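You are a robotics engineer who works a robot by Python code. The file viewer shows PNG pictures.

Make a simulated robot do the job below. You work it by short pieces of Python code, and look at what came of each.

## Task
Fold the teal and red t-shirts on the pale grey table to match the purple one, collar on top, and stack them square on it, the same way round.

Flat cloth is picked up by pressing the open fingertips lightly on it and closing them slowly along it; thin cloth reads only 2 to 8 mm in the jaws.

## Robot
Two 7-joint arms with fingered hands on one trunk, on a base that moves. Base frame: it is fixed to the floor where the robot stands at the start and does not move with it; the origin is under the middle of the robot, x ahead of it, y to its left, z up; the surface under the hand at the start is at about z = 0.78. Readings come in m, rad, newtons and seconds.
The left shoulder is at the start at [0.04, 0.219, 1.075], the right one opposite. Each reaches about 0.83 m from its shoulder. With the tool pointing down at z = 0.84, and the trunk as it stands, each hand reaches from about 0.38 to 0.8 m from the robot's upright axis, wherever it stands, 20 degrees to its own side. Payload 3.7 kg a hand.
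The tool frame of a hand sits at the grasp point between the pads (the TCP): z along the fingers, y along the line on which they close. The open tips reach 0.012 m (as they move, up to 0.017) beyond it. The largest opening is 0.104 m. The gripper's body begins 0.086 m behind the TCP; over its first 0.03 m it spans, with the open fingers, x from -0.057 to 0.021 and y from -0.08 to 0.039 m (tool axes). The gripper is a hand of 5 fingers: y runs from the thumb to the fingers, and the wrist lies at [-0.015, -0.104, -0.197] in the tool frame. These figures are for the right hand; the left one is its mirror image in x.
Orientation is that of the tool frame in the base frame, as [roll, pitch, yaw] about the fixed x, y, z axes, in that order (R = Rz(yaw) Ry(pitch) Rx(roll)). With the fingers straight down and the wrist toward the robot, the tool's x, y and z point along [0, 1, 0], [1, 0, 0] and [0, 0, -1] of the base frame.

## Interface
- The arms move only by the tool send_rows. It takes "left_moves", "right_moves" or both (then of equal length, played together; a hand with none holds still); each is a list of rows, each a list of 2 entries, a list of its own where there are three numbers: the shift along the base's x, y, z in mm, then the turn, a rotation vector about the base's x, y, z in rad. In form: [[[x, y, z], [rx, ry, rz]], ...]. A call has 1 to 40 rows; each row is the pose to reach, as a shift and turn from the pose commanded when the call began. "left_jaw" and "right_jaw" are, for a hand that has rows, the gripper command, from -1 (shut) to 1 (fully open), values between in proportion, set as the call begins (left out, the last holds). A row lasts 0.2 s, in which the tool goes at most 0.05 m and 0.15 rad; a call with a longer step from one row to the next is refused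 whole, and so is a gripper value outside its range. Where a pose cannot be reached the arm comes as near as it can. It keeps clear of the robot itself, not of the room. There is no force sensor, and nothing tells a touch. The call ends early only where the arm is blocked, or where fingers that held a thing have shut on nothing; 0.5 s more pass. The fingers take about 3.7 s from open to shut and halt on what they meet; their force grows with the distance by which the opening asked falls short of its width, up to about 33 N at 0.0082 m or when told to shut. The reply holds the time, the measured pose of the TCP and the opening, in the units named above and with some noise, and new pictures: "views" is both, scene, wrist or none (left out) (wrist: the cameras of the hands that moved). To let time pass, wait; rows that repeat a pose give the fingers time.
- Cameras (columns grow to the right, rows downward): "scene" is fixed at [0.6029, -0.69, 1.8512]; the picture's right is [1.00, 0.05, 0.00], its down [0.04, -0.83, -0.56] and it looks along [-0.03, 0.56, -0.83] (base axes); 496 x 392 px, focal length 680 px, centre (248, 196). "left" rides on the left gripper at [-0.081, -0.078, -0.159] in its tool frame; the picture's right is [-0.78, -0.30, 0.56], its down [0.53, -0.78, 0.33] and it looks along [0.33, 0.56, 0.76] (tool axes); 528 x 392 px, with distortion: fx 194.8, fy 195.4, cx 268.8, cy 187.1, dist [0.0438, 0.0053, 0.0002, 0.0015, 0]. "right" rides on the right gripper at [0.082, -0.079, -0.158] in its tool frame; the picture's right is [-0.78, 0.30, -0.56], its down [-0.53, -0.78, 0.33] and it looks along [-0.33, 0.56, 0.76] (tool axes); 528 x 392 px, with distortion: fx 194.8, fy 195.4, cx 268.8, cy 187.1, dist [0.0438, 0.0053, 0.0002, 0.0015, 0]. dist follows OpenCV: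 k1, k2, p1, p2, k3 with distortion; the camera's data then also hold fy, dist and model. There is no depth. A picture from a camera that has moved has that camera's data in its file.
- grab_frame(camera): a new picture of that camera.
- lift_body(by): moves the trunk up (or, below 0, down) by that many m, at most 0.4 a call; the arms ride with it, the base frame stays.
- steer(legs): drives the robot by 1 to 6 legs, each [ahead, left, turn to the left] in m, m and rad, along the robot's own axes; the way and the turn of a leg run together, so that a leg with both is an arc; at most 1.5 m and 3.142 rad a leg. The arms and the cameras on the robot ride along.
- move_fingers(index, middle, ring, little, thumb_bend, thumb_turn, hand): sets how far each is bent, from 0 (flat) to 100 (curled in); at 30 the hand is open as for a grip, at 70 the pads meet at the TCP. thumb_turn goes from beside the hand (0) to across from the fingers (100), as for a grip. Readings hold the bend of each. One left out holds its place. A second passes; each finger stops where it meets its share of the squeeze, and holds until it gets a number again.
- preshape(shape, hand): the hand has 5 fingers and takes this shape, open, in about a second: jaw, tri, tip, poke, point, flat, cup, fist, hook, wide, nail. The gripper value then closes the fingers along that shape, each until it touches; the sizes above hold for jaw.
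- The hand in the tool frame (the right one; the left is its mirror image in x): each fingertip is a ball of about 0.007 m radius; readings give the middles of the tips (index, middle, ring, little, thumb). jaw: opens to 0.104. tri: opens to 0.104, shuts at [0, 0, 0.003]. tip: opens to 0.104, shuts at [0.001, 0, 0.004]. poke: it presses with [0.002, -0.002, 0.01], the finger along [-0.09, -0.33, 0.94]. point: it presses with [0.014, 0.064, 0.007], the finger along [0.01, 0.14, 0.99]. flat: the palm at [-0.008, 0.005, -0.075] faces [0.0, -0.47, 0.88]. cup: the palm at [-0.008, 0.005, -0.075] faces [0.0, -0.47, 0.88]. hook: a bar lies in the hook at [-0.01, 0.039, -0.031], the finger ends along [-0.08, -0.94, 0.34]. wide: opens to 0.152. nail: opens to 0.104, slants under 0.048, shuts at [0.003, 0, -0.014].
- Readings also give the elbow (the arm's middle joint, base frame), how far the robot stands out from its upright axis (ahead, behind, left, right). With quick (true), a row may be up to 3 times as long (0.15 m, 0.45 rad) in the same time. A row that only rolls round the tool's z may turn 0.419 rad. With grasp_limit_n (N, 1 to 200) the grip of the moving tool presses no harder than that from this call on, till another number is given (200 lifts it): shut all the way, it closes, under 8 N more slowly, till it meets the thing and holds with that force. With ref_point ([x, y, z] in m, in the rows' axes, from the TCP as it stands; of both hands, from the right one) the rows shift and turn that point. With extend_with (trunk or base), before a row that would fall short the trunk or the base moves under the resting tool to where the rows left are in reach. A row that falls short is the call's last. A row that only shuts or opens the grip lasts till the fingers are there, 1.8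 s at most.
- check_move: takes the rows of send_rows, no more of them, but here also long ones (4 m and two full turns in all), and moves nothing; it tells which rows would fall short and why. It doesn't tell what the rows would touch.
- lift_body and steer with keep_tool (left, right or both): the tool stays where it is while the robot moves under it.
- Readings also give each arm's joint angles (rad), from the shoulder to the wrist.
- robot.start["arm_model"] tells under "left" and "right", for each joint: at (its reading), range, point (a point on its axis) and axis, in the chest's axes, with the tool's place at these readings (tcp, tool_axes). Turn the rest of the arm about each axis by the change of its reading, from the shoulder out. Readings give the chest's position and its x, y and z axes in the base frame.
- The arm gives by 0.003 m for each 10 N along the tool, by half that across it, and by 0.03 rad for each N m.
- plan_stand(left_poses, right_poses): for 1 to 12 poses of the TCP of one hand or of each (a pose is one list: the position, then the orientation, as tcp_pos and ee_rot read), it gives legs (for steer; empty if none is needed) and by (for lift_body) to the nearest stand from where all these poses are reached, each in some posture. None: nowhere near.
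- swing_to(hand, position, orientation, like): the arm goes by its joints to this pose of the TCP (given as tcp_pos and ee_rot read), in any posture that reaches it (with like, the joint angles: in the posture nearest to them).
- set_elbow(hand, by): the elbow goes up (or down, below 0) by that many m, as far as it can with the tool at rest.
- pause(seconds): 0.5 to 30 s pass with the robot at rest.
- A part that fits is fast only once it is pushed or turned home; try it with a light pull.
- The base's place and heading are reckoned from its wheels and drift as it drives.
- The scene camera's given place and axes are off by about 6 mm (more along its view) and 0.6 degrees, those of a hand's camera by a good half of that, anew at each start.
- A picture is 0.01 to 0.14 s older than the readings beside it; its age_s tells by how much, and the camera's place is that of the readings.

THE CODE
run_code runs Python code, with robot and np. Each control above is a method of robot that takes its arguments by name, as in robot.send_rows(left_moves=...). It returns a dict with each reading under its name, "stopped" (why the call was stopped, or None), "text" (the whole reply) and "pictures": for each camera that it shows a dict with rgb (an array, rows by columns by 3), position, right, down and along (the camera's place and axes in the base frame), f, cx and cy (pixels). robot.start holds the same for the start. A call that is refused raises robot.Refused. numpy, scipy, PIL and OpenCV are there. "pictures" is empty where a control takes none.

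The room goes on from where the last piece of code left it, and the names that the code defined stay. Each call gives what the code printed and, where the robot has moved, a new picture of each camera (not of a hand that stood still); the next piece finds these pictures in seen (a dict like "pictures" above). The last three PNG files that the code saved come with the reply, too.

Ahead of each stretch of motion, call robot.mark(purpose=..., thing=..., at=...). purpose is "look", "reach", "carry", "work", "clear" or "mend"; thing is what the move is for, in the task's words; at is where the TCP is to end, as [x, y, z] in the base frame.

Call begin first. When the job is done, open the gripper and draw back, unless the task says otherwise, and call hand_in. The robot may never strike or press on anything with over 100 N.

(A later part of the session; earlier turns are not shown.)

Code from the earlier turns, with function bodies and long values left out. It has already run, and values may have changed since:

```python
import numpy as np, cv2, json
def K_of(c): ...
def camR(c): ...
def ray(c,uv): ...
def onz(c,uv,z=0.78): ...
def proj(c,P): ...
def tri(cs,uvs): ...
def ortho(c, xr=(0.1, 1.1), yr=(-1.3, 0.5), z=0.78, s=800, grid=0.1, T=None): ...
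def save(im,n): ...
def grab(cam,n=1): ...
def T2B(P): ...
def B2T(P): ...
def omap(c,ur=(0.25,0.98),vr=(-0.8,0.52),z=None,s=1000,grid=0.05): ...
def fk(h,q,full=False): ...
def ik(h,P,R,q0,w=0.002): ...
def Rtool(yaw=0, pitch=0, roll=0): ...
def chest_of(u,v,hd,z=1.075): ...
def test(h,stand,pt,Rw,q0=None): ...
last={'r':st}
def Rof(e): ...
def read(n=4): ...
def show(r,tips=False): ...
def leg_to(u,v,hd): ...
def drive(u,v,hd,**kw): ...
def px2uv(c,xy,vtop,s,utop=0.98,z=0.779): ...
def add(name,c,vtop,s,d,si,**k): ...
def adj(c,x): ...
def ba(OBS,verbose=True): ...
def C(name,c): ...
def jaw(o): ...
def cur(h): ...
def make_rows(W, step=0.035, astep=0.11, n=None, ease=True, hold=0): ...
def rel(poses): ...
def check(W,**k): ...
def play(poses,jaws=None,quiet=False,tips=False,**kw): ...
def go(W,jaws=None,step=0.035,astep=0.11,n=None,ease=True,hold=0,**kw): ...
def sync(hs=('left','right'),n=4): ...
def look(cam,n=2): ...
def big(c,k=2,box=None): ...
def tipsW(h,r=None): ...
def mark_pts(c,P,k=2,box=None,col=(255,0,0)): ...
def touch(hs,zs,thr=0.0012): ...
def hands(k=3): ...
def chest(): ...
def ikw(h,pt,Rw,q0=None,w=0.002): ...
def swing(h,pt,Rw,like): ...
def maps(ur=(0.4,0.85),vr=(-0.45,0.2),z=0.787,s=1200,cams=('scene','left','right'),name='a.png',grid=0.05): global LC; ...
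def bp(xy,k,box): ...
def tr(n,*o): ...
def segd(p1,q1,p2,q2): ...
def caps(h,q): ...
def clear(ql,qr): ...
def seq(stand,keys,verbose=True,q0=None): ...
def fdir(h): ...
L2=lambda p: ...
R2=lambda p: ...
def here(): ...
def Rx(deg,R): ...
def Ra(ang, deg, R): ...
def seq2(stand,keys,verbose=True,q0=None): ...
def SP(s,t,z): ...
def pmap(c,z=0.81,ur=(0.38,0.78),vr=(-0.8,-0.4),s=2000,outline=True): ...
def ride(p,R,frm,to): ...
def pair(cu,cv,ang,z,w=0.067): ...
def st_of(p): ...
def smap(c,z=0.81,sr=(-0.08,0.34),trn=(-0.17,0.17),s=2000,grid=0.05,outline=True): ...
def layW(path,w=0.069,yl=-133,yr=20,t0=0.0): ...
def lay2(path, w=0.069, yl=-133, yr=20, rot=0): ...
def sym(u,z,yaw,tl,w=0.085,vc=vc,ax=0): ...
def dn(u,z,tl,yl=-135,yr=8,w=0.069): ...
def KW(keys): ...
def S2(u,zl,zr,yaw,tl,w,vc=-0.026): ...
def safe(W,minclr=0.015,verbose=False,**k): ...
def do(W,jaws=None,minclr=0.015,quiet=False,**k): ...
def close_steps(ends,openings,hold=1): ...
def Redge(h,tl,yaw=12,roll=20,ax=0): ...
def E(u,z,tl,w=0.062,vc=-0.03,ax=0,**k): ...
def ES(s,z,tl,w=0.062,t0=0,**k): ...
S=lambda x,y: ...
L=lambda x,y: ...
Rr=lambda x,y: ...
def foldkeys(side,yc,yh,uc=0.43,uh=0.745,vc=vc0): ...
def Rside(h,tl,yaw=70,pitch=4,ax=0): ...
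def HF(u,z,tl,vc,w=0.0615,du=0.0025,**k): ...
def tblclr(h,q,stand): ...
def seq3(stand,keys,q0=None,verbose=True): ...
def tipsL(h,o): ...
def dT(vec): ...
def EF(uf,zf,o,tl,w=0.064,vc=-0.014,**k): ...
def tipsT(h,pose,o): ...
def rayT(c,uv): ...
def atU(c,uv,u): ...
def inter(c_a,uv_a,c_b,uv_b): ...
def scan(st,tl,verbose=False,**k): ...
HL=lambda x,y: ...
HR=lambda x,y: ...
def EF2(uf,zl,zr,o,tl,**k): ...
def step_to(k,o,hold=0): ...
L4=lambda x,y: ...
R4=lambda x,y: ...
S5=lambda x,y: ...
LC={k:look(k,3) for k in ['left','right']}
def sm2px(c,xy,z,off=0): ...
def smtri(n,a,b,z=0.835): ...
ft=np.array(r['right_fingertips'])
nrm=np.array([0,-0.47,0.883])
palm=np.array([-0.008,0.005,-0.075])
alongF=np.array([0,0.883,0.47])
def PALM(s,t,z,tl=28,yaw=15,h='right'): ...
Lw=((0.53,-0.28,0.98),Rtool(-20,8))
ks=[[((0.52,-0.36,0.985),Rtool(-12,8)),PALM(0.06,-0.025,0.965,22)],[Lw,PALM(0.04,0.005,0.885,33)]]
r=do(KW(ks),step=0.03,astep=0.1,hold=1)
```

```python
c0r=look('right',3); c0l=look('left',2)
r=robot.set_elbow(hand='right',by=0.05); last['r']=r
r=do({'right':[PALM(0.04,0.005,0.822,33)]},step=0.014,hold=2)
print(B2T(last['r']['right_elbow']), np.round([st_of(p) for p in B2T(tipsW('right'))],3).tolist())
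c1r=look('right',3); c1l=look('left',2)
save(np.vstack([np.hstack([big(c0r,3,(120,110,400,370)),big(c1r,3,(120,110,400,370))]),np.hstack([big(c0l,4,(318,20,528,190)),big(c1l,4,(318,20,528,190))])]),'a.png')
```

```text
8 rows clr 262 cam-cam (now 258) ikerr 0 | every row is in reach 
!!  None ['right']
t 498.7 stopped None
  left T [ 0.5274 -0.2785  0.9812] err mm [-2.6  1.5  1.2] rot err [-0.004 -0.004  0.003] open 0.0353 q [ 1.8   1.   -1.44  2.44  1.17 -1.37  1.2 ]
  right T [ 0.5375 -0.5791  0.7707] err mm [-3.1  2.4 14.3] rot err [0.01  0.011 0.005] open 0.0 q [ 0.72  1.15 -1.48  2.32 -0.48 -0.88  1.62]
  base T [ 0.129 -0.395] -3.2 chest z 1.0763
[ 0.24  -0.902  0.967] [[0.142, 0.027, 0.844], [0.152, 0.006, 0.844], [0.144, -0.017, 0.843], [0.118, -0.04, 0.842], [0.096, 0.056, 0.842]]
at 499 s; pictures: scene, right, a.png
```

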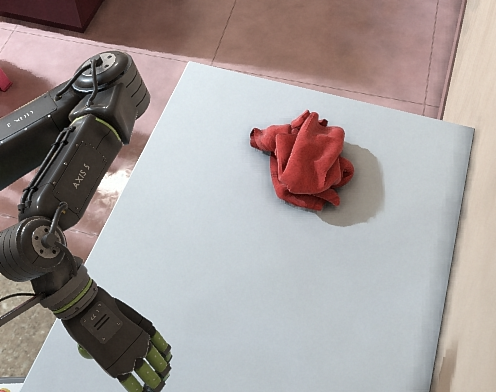

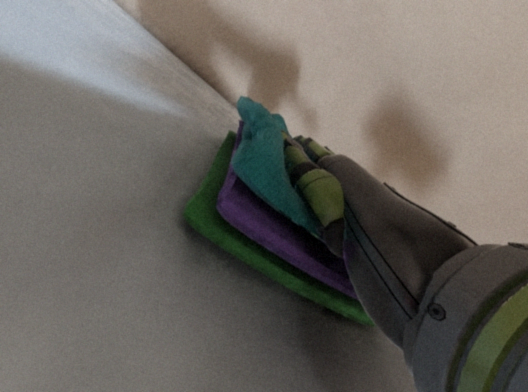

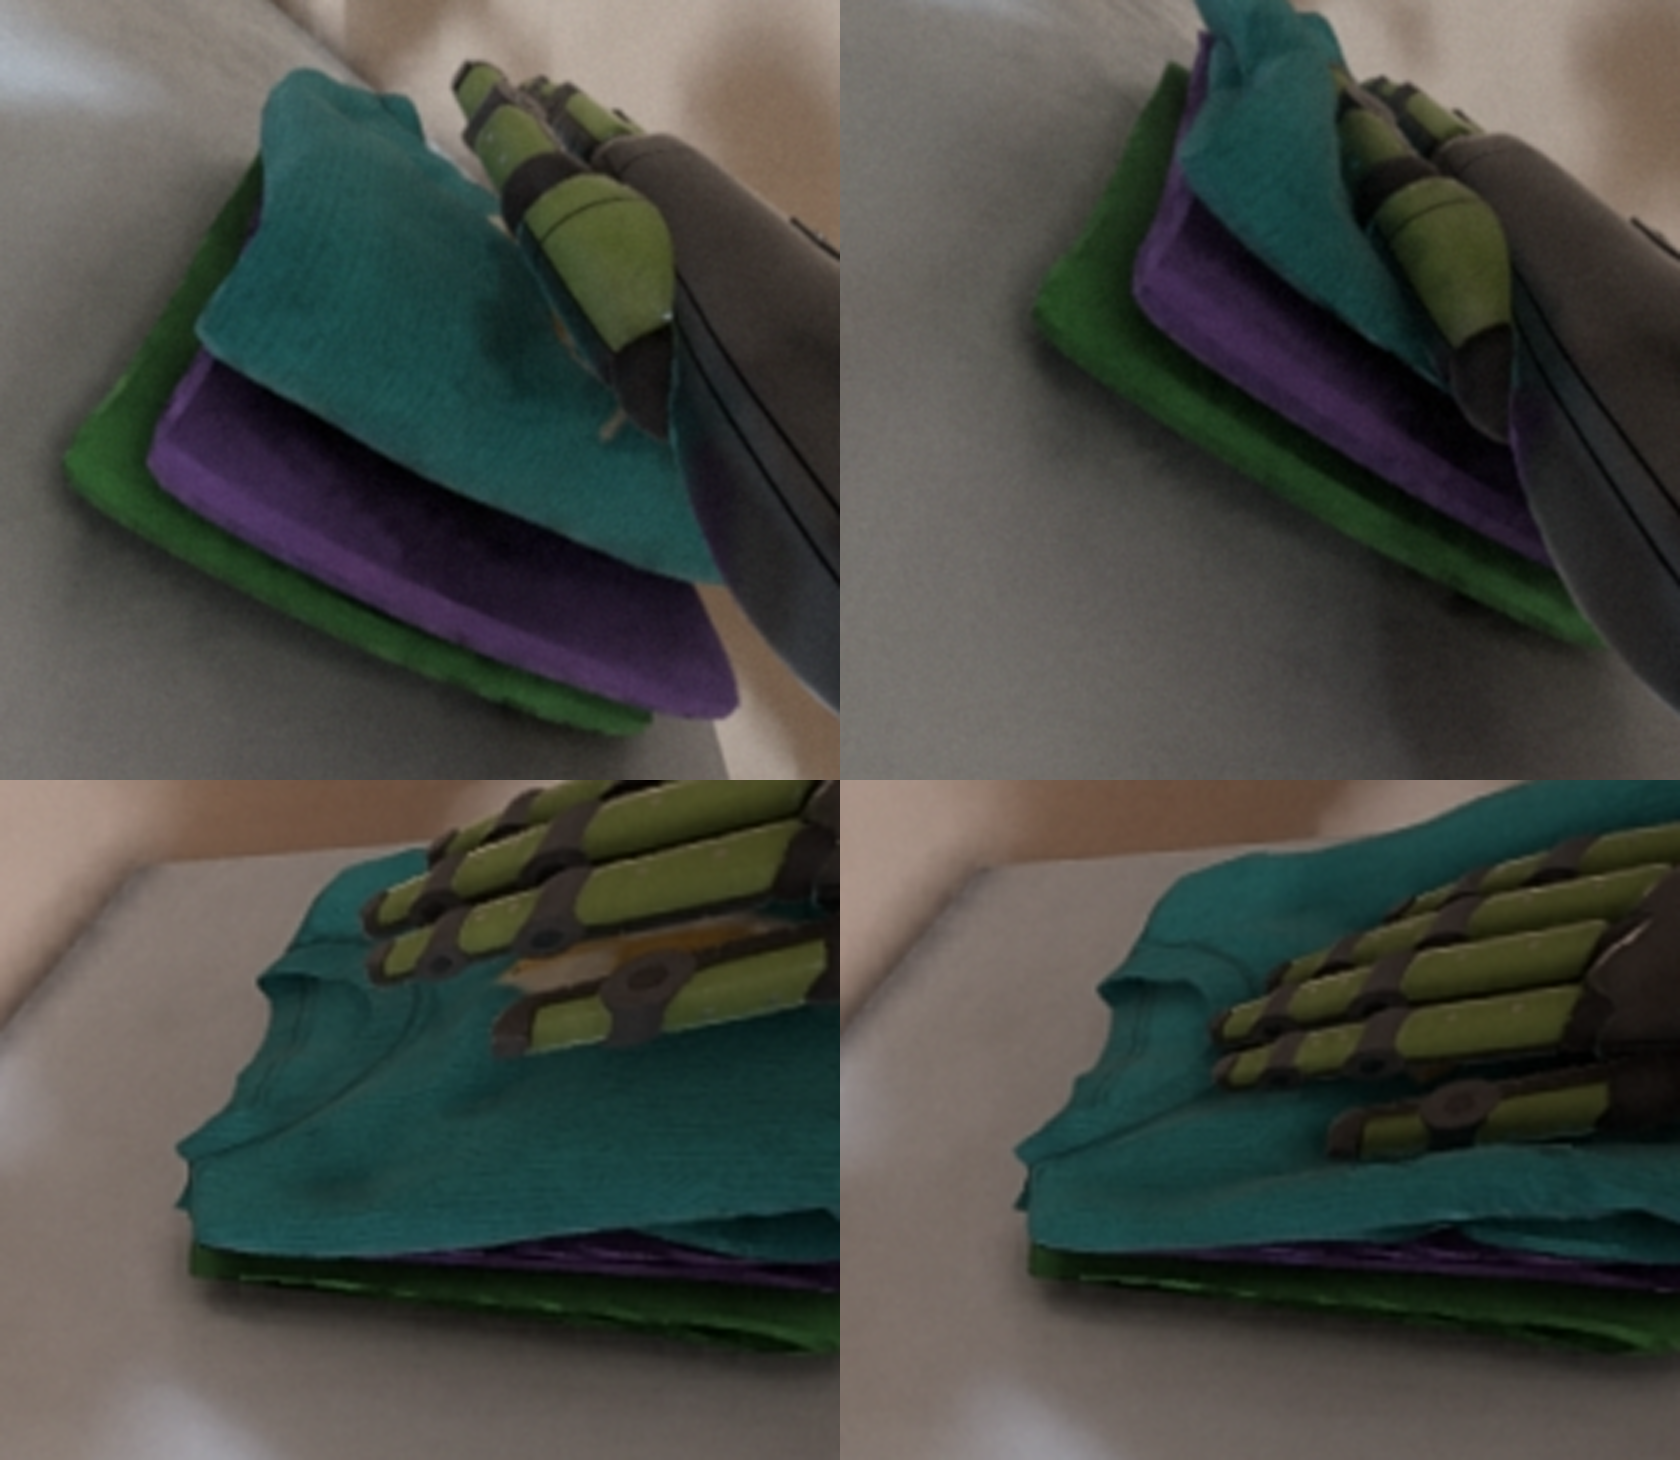

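```python
r=do({'right':[PALM(0.04,0.005,0.885,33)]},step=0.025,hold=1)
c2r=look('right',3); c2l=look('left',2)
save(np.vstack([np.hstack([big(c0r,3,(120,110,400,370)),big(c2r,3,(120,110,400,370))]),np.hstack([big(c0l,4,(318,20,528,190)),big(c2l,4,(318,20,528,190))])]),'a.png')
```

```text
4 rows clr 257 cam-cam (now 293) ikerr 0 | every row is in reach 
!!  None ['right']
t 504.0 stopped None
  left T [ 0.5295 -0.2791  0.9806] err mm [-0.5  0.9  0.6] rot err [-0.003 -0.002  0.003] open 0.0353 q [ 1.8   1.   -1.44  2.44  1.17 -1.37  1.2 ]
  right T [ 0.5438 -0.5846  0.8057] err mm [  3.2  -3.1 -13.7] rot err [-0.009 -0.011 -0.005] open 0.0 q [ 0.78  1.19 -1.44  2.4  -0.37 -0.92  1.54]
  base T [ 0.129 -0.395] -3.2 chest z 1.0758
at 504 s; pictures: scene, right, a.png
```

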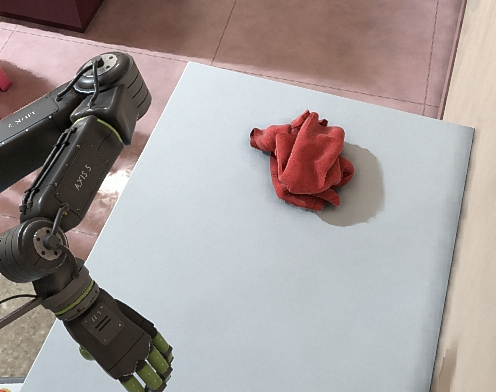

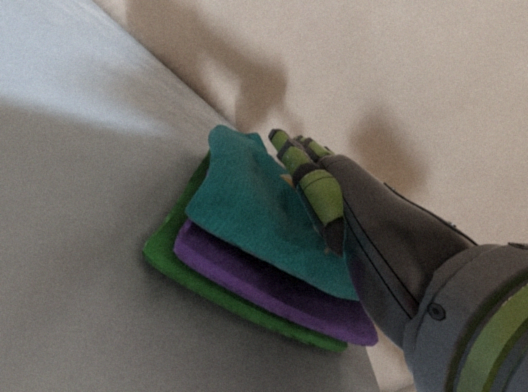

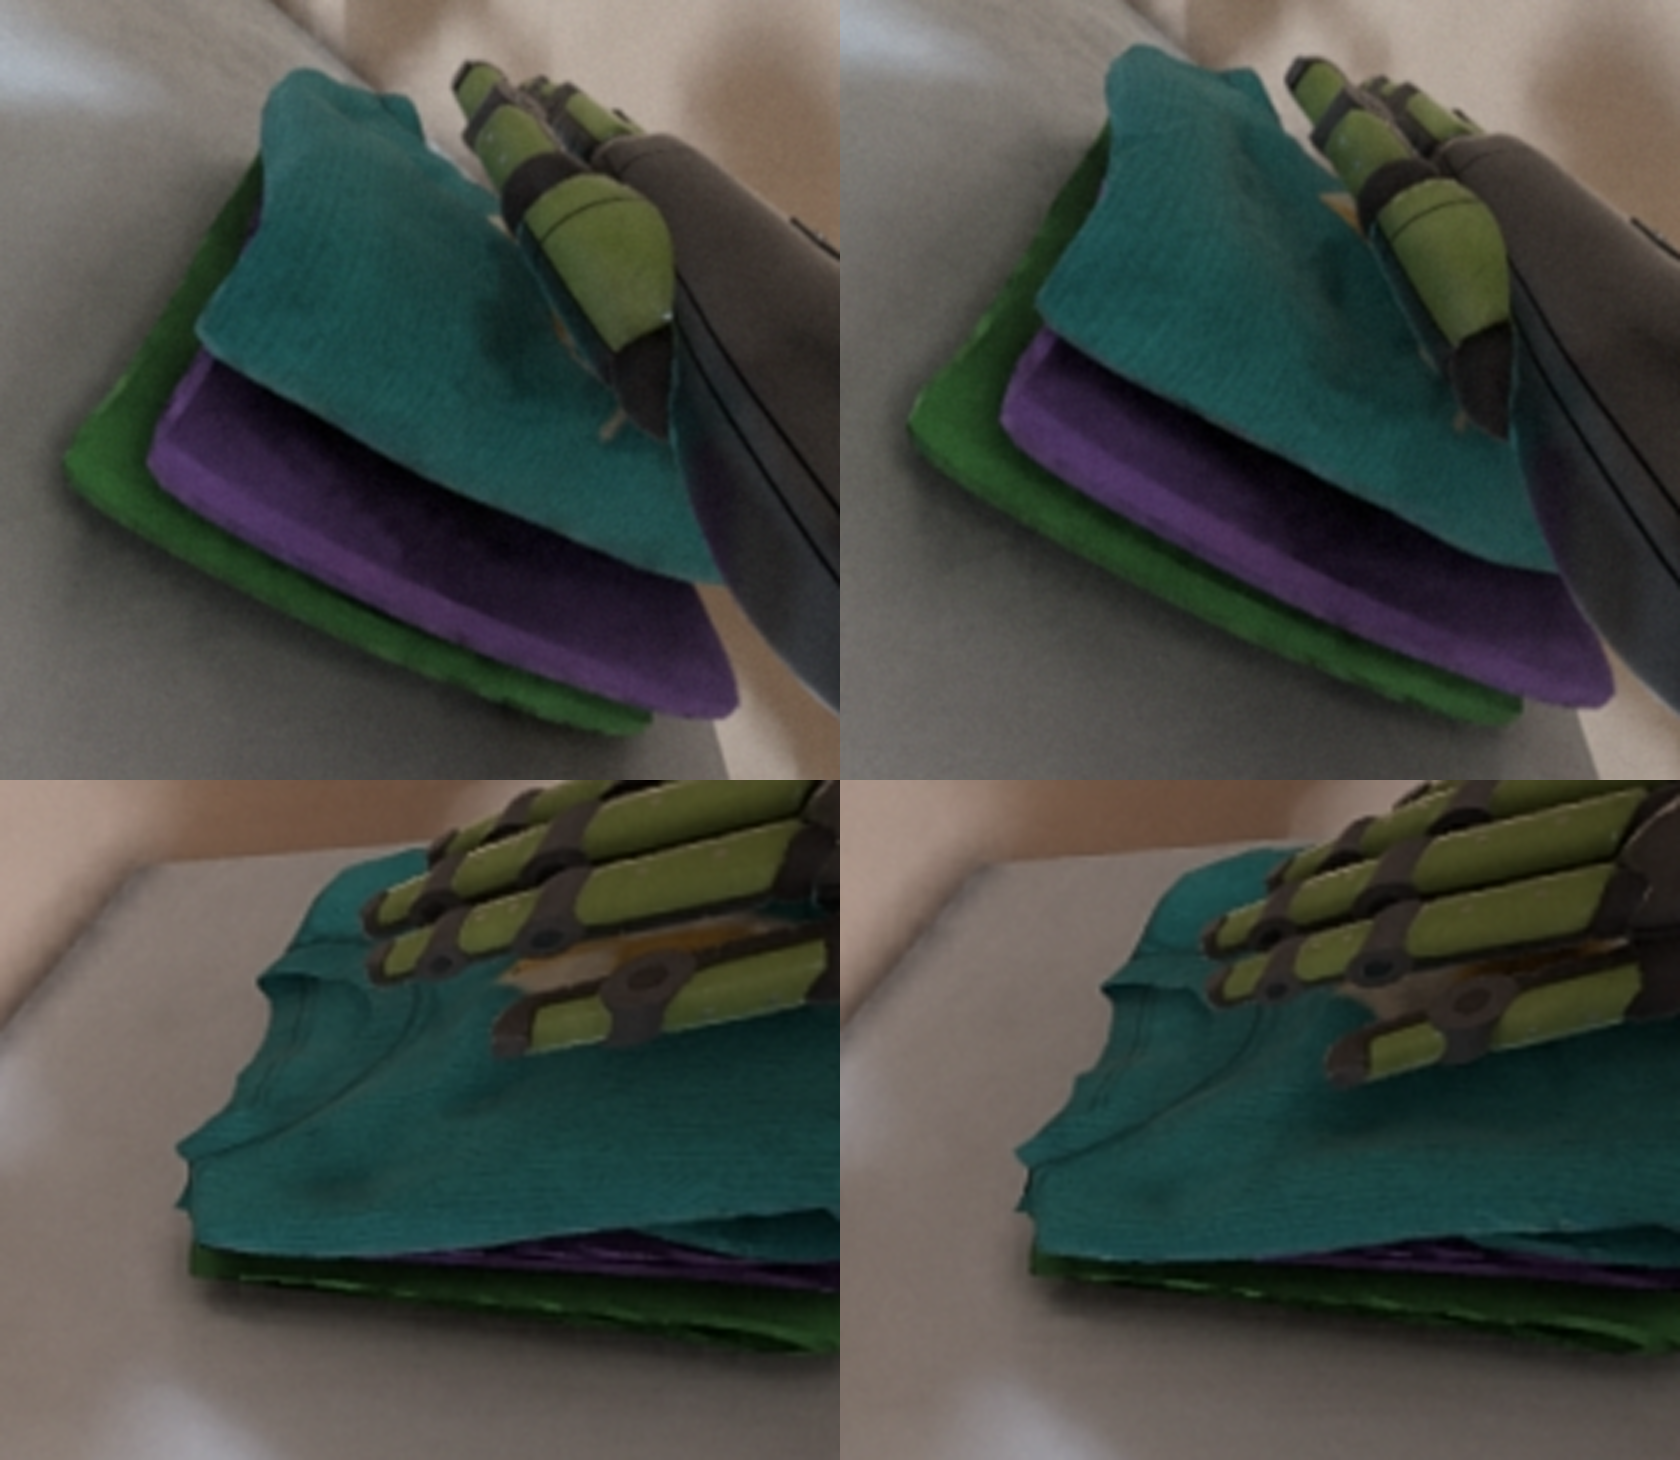

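```python
robot.mark(purpose='reach',thing='red t-shirt',at=T2B([0.52,0.32,0.80]).tolist())
r=do({'right':[PALM(0.045,0.005,0.93,30),((0.55,-0.575,0.98),Rtool(18,12))],'left':[((0.535,-0.27,0.98),Rtool(-21,9)),((0.545,-0.255,0.98),Rtool(-22,12))]},jaws={'right':0.036},step=0.035,astep=0.11,quiet=True)
r=robot.preshape(shape='jaw',hand='right'); last['r']=r
print(r['right_shape'],r['right_opening'])
r=drive(0.03,0.27,0)
LC={k:look(k,3) for k in ['scene','left','right']}
save(big(LC['scene'],8,(235,95,375,225)),'s.png')
```

```text
7 rows clr 184 cam-cam (now 271) ikerr 12 | right hand would fall short: row 3, 4 (row 3: joint 4 at its end (1 is at the shoulder); short by 0.009 m and 0.017 rad; another posture of the arm reaches the last pose; with extend_with the robot looks for a place from which the rows are in reach)   <<< NOT OK
Traceback (most recent call last):
  File "code215", line 2, in <module>
    r=do({'right':[PALM(0.045,0.005,0.93,30),((0.55,-0.575,0.98),Rtool(18,12))],'left':[((0.535,-0.27,0.98),Rtool(-21,9)),((0.545,-0.255,0.98),Rtool(-22,12))]},jaws={'right':0.036},step=0.035,astep=0.11,quiet=True)
  File "code109", line 20, in do
    raise RuntimeError('not safe')
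RuntimeError: not safe
at 504 s; pictures: scene
```

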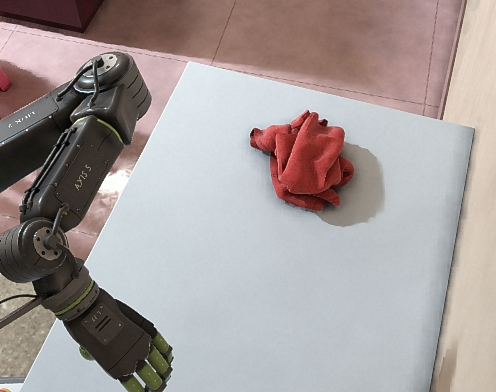

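```python
r=do({'right':[PALM(0.06,0.005,0.915,27),((0.555,-0.575,0.98),Rtool(18,10))],'left':[((0.535,-0.27,0.98),Rtool(-21,9)),((0.555,-0.255,0.98),Rtool(-22,10))]},step=0.035,astep=0.11,quiet=True)
r=robot.preshape(shape='jaw',hand='right'); last['r']=r
print(r['right_shape'],r['right_opening'])
r=drive(0.03,0.27,0)
LC={k:look(k,3) for k in ['scene','left','right']}
save(big(LC['scene'],8,(235,95,375,225)),'s.png')
```

```text
7 rows clr 180 cam-cam (now 271) ikerr 0 | every row is in reach 
jaw 0.0987
t 511.7 stopped None
  left T [0.441  0.4513 0.9801] err mm [0. 0. 0.] rot err [0. 0. 0.] open 0.0353 q [ 1.76  1.11 -1.43  2.38  1.16 -1.26  1.03]
  right T [0.4615 0.1321 0.9795] err mm [0. 0. 0.] rot err [0. 0. 0.] open 0.0954 q [ 1.54  1.05 -1.21  2.31  1.14 -1.31  0.92]
  base T [0.021 0.285] 0.4 chest z 1.0757
at 513 s; pictures: scene, right, left, s.png
```

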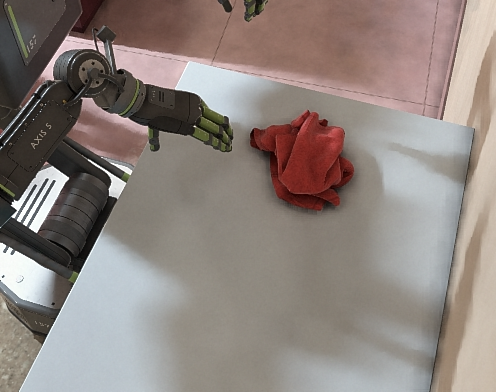

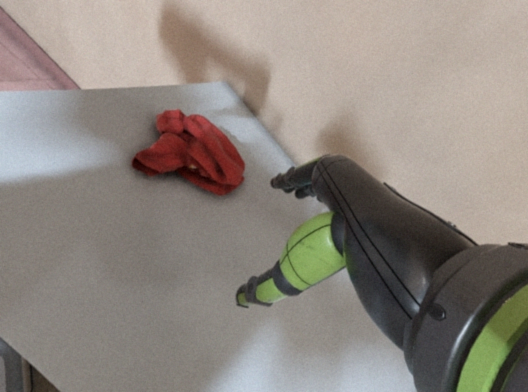

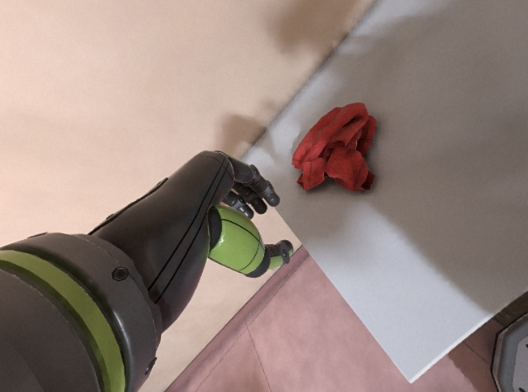

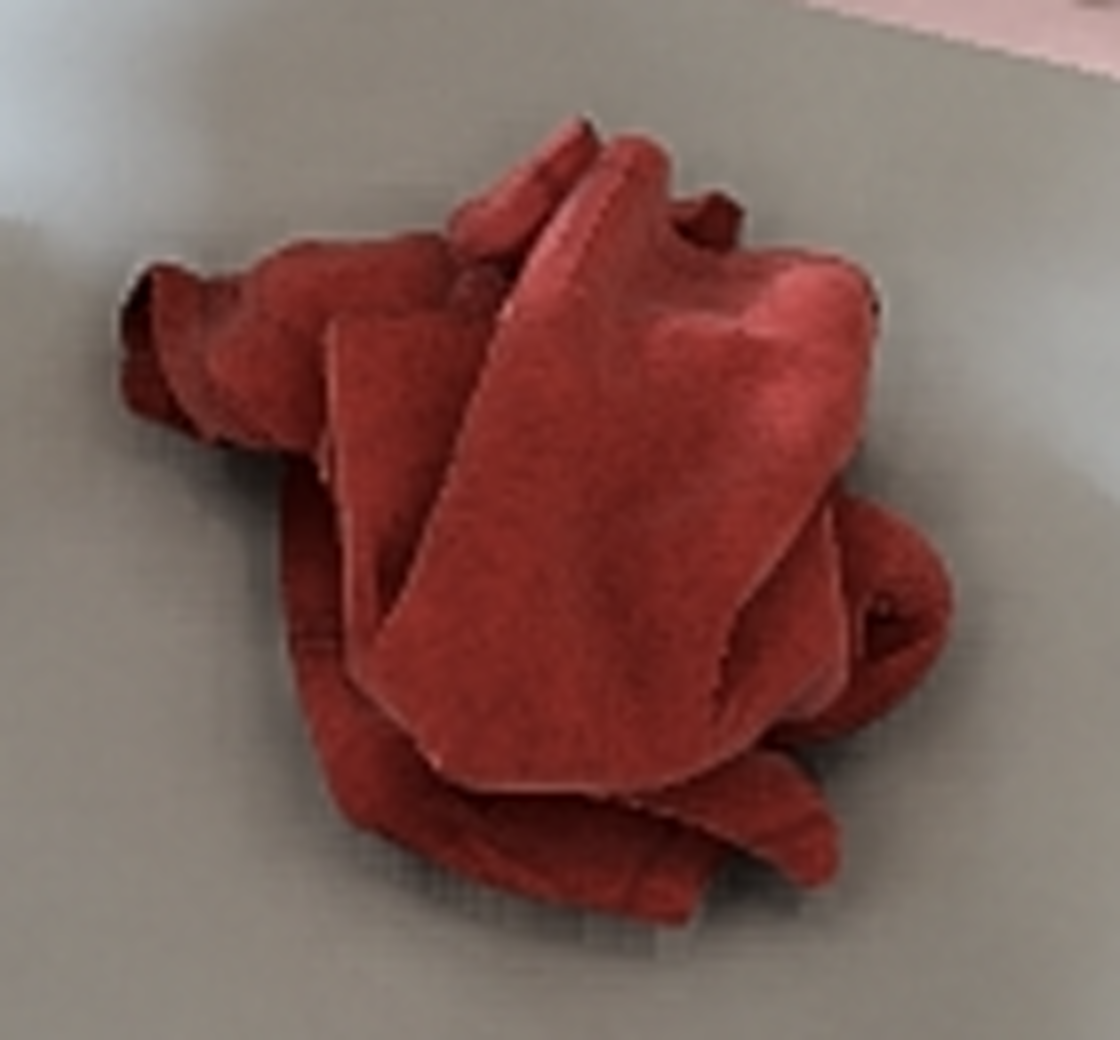

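```python
def enh(im,g=0.6):
    x=(im/255.0)**g; return (x*255).astype(np.uint8)
def lum(im,lo=20,hi=200):
    x=np.clip((im[...,0].astype(float)-lo)/(hi-lo),0,1)**0.8; x=(x*255).astype(np.uint8); return np.dstack([x,x,x])
LC={'scene':look('scene',8),'left':look('left',6),'right':look('right',8)}
a=big(LC['left'],8,(280,92,390,202)); b=big(LC['right'],8,(125,95,255,205))
save(np.hstack([enh(a),enh(b)]),'a.png')
s=big(LC['scene'],8,(240,100,365,220))
cl_=cv2.createCLAHE(clipLimit=4,tileGridSize=(4,4))
g=cl_.apply(s[...,0]); save(np.dstack([g,g,g]),'s.png')
g=np.hstack([cl_.apply(a[...,0]),cl_.apply(b[...,0])]); save(np.dstack([g,g,g]),'b.png')
```

```text
at 518 s; pictures: a.png, s.png, b.png
```

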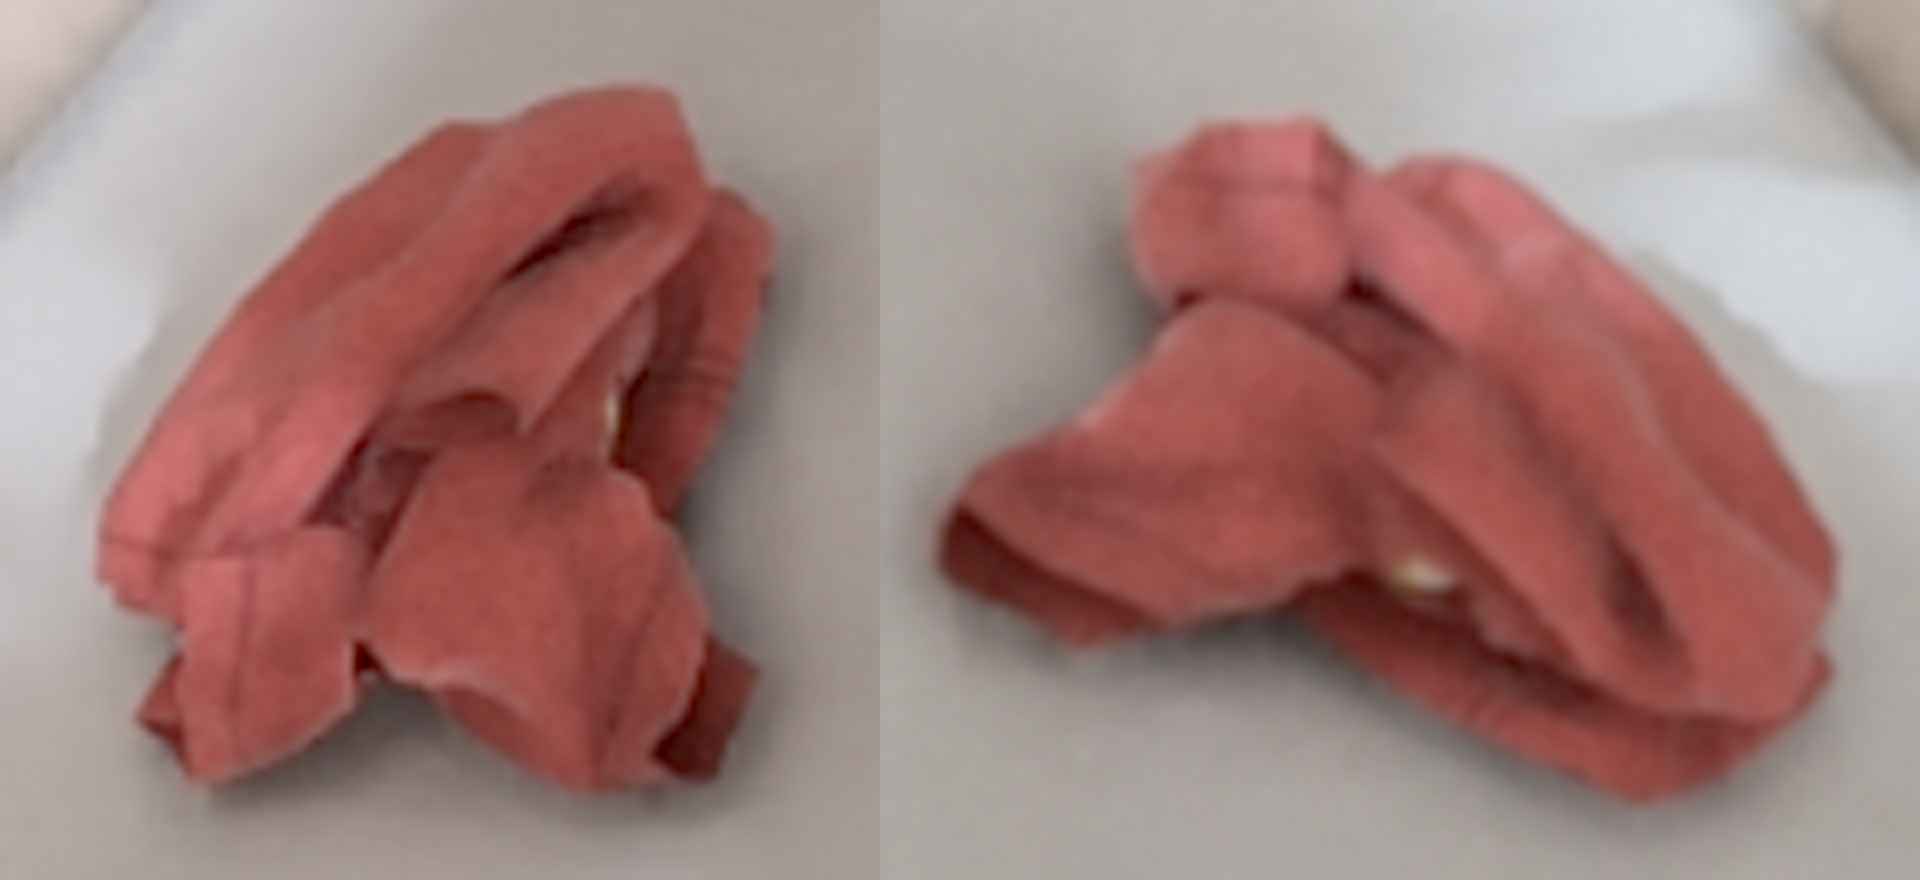

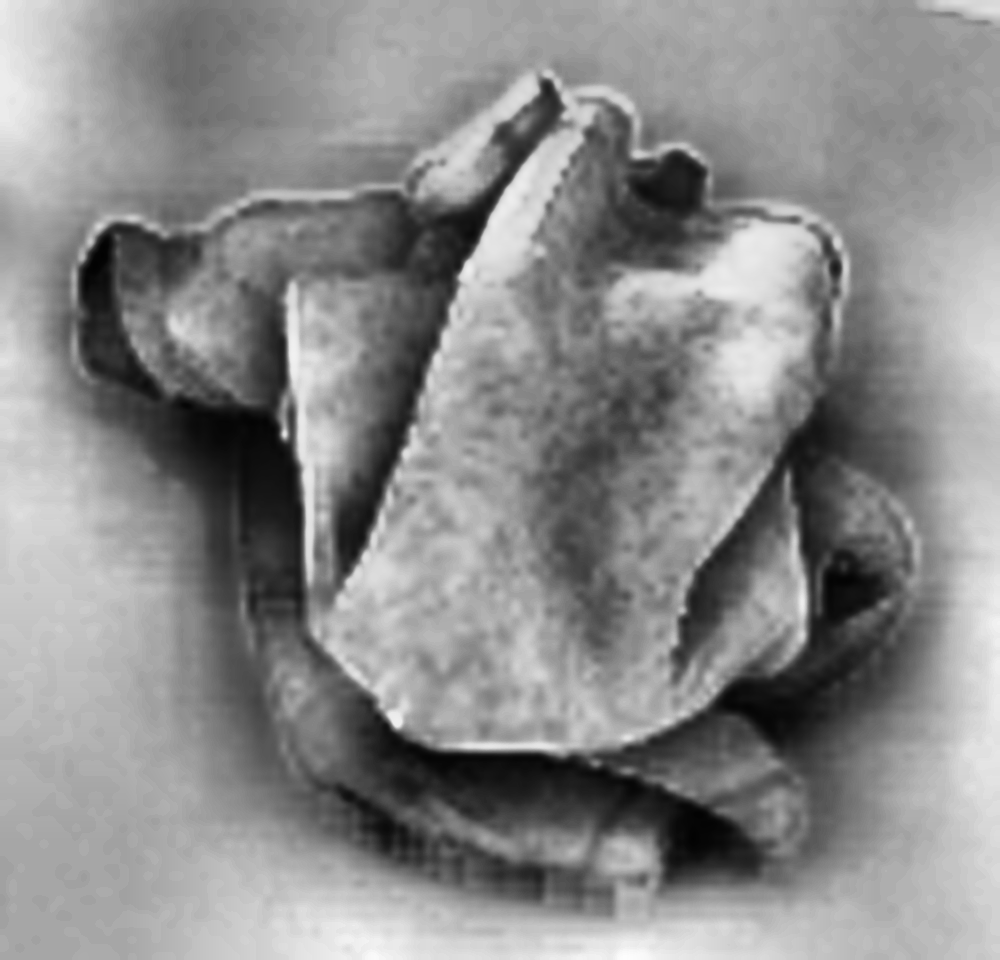

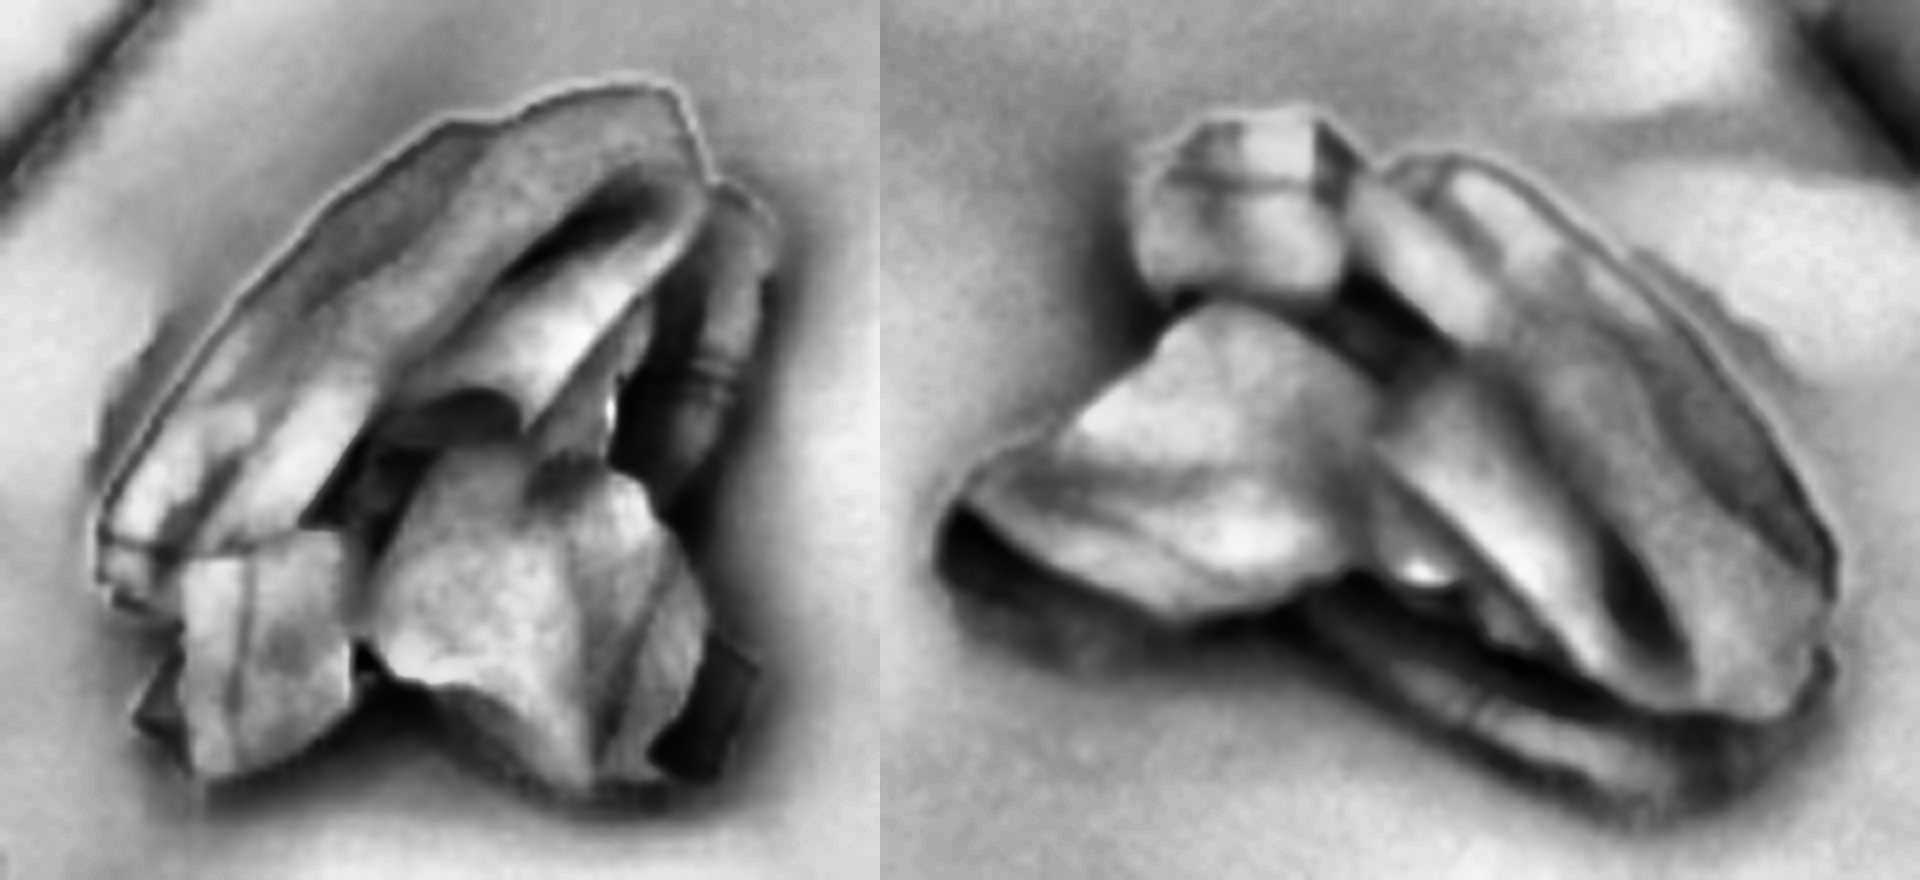

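```python
L8=lambda x,y:(LC['left'],bp((x,y),8,(280,92))); R8=lambda x,y:(LC['right'],bp((x-880,y),8,(125,95))); S8=lambda x,y:(LC['scene'],bp((x,y),8,(240,100)))
tr('A lower corner',L8(757,668),R8(1085,648)); tr('A lower corner',L8(757,668),R8(1085,648),S8(80,372))
tr('A left end',L8(660,770),R8(950,520)); tr('A left end',L8(660,770),R8(950,520),S8(110,228))
tr('B seam',L8(725,385),R8(1478,718)); tr('B seam',L8(725,385),R8(1478,718),S8(262,603))
tr('B bend',L8(773,245),R8(1650,800),S8(305,778))
tr('B cuff top',R8(1830,680),S8(650,875))
tr('print',L8(612,410),R8(1422,572))
tr('hem piece',L8(185,565),R8(1305,120),S8(545,78))
save(np.hstack([omap(LC[k],(0.28,0.78),(0.08,0.55),0.782,1300) for k in ['scene','left','right']]),'a.png')
```

```text
A lower corner [0.514 0.302 0.782] [0.2 0.2]
A lower corner [0.513 0.3   0.78 ] [2.8 3.4 6.1]
A left end [0.507 0.335 0.791] [0.2 0.2]
A left end [0.507 0.334 0.791] [1.4 1.  2.4]
B seam [0.576 0.244 0.783] [1.1 1.1]
B seam [0.575 0.242 0.782] [1.1 3.  3.8]
B bend [0.6   0.2   0.778] [1.8 4.4 4.9]
B cuff top [0.683 0.195 0.78 ] [3. 3.]
print [0.571 0.274 0.813] [0.5 0.5]
hem piece [0.606 0.368 0.848] [0.8 2.5 3.1]
at 518 s; pictures: a.png
```

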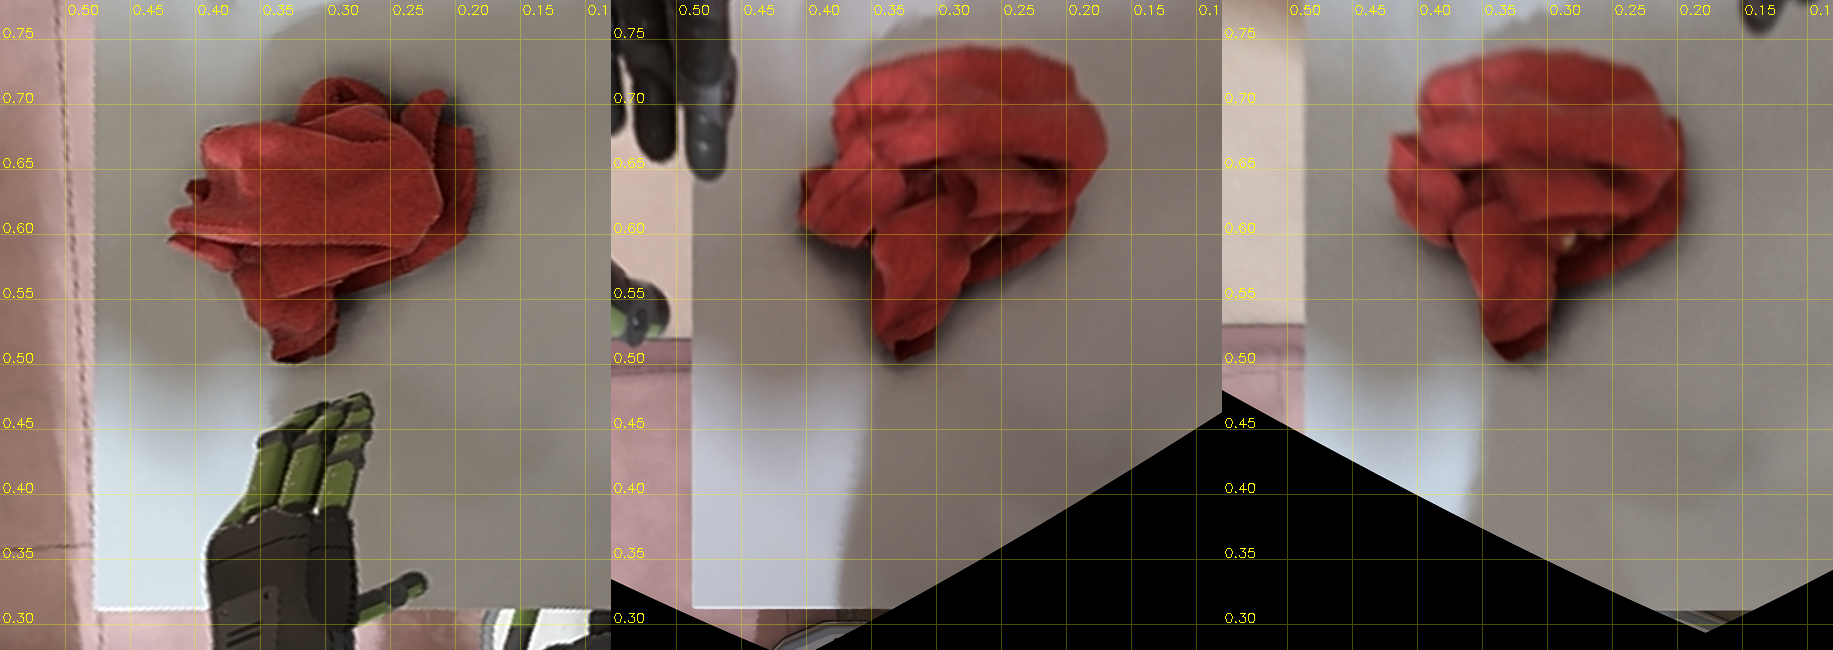

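```python
W={'left':[((0.49,0.37,0.93),Rtool(-45,5)),((0.52,0.33,0.885),Rtool(-60,0))],
   'right':[((0.59,0.155,0.94),Rtool(50,5)),((0.655,0.185,0.875),Rtool(72,3))]}
r=do(W,jaws={'left':0.06,'right':0.036},step=0.03,astep=0.1,hold=1)
LC={'scene':look('scene',2),'left':look('left',4),'right':look('right',6)}
save(enh(big(LC['left'],5,(200,60,440,300))),'l.png'); save(enh(big(LC['right'],5,(60,40,320,300))),'r.png')
```

```text
13 rows clr 112 fing-fing (now 180) ikerr 0 | every row is in reach 
t 523.2 stopped None
  left T [0.5197 0.3292 0.8849] err mm [-0.3 -0.8 -0.1] rot err [-0.003 -0.002  0.   ] open 0.0597 q [ 1.55  0.64 -1.52  1.75  1.52 -0.96  0.07]
  right T [0.6548 0.185  0.8749] err mm [-0.2 -0.  -0.1] rot err [ 0.005  0.001 -0.002] open 0.0383 q [ 1.4   0.41 -1.2   0.92  1.78 -1.22 -0.85]
  base T [0.021 0.285] 0.3 chest z 1.0762
at 523 s; pictures: scene, right, left, l.png, r.png
```

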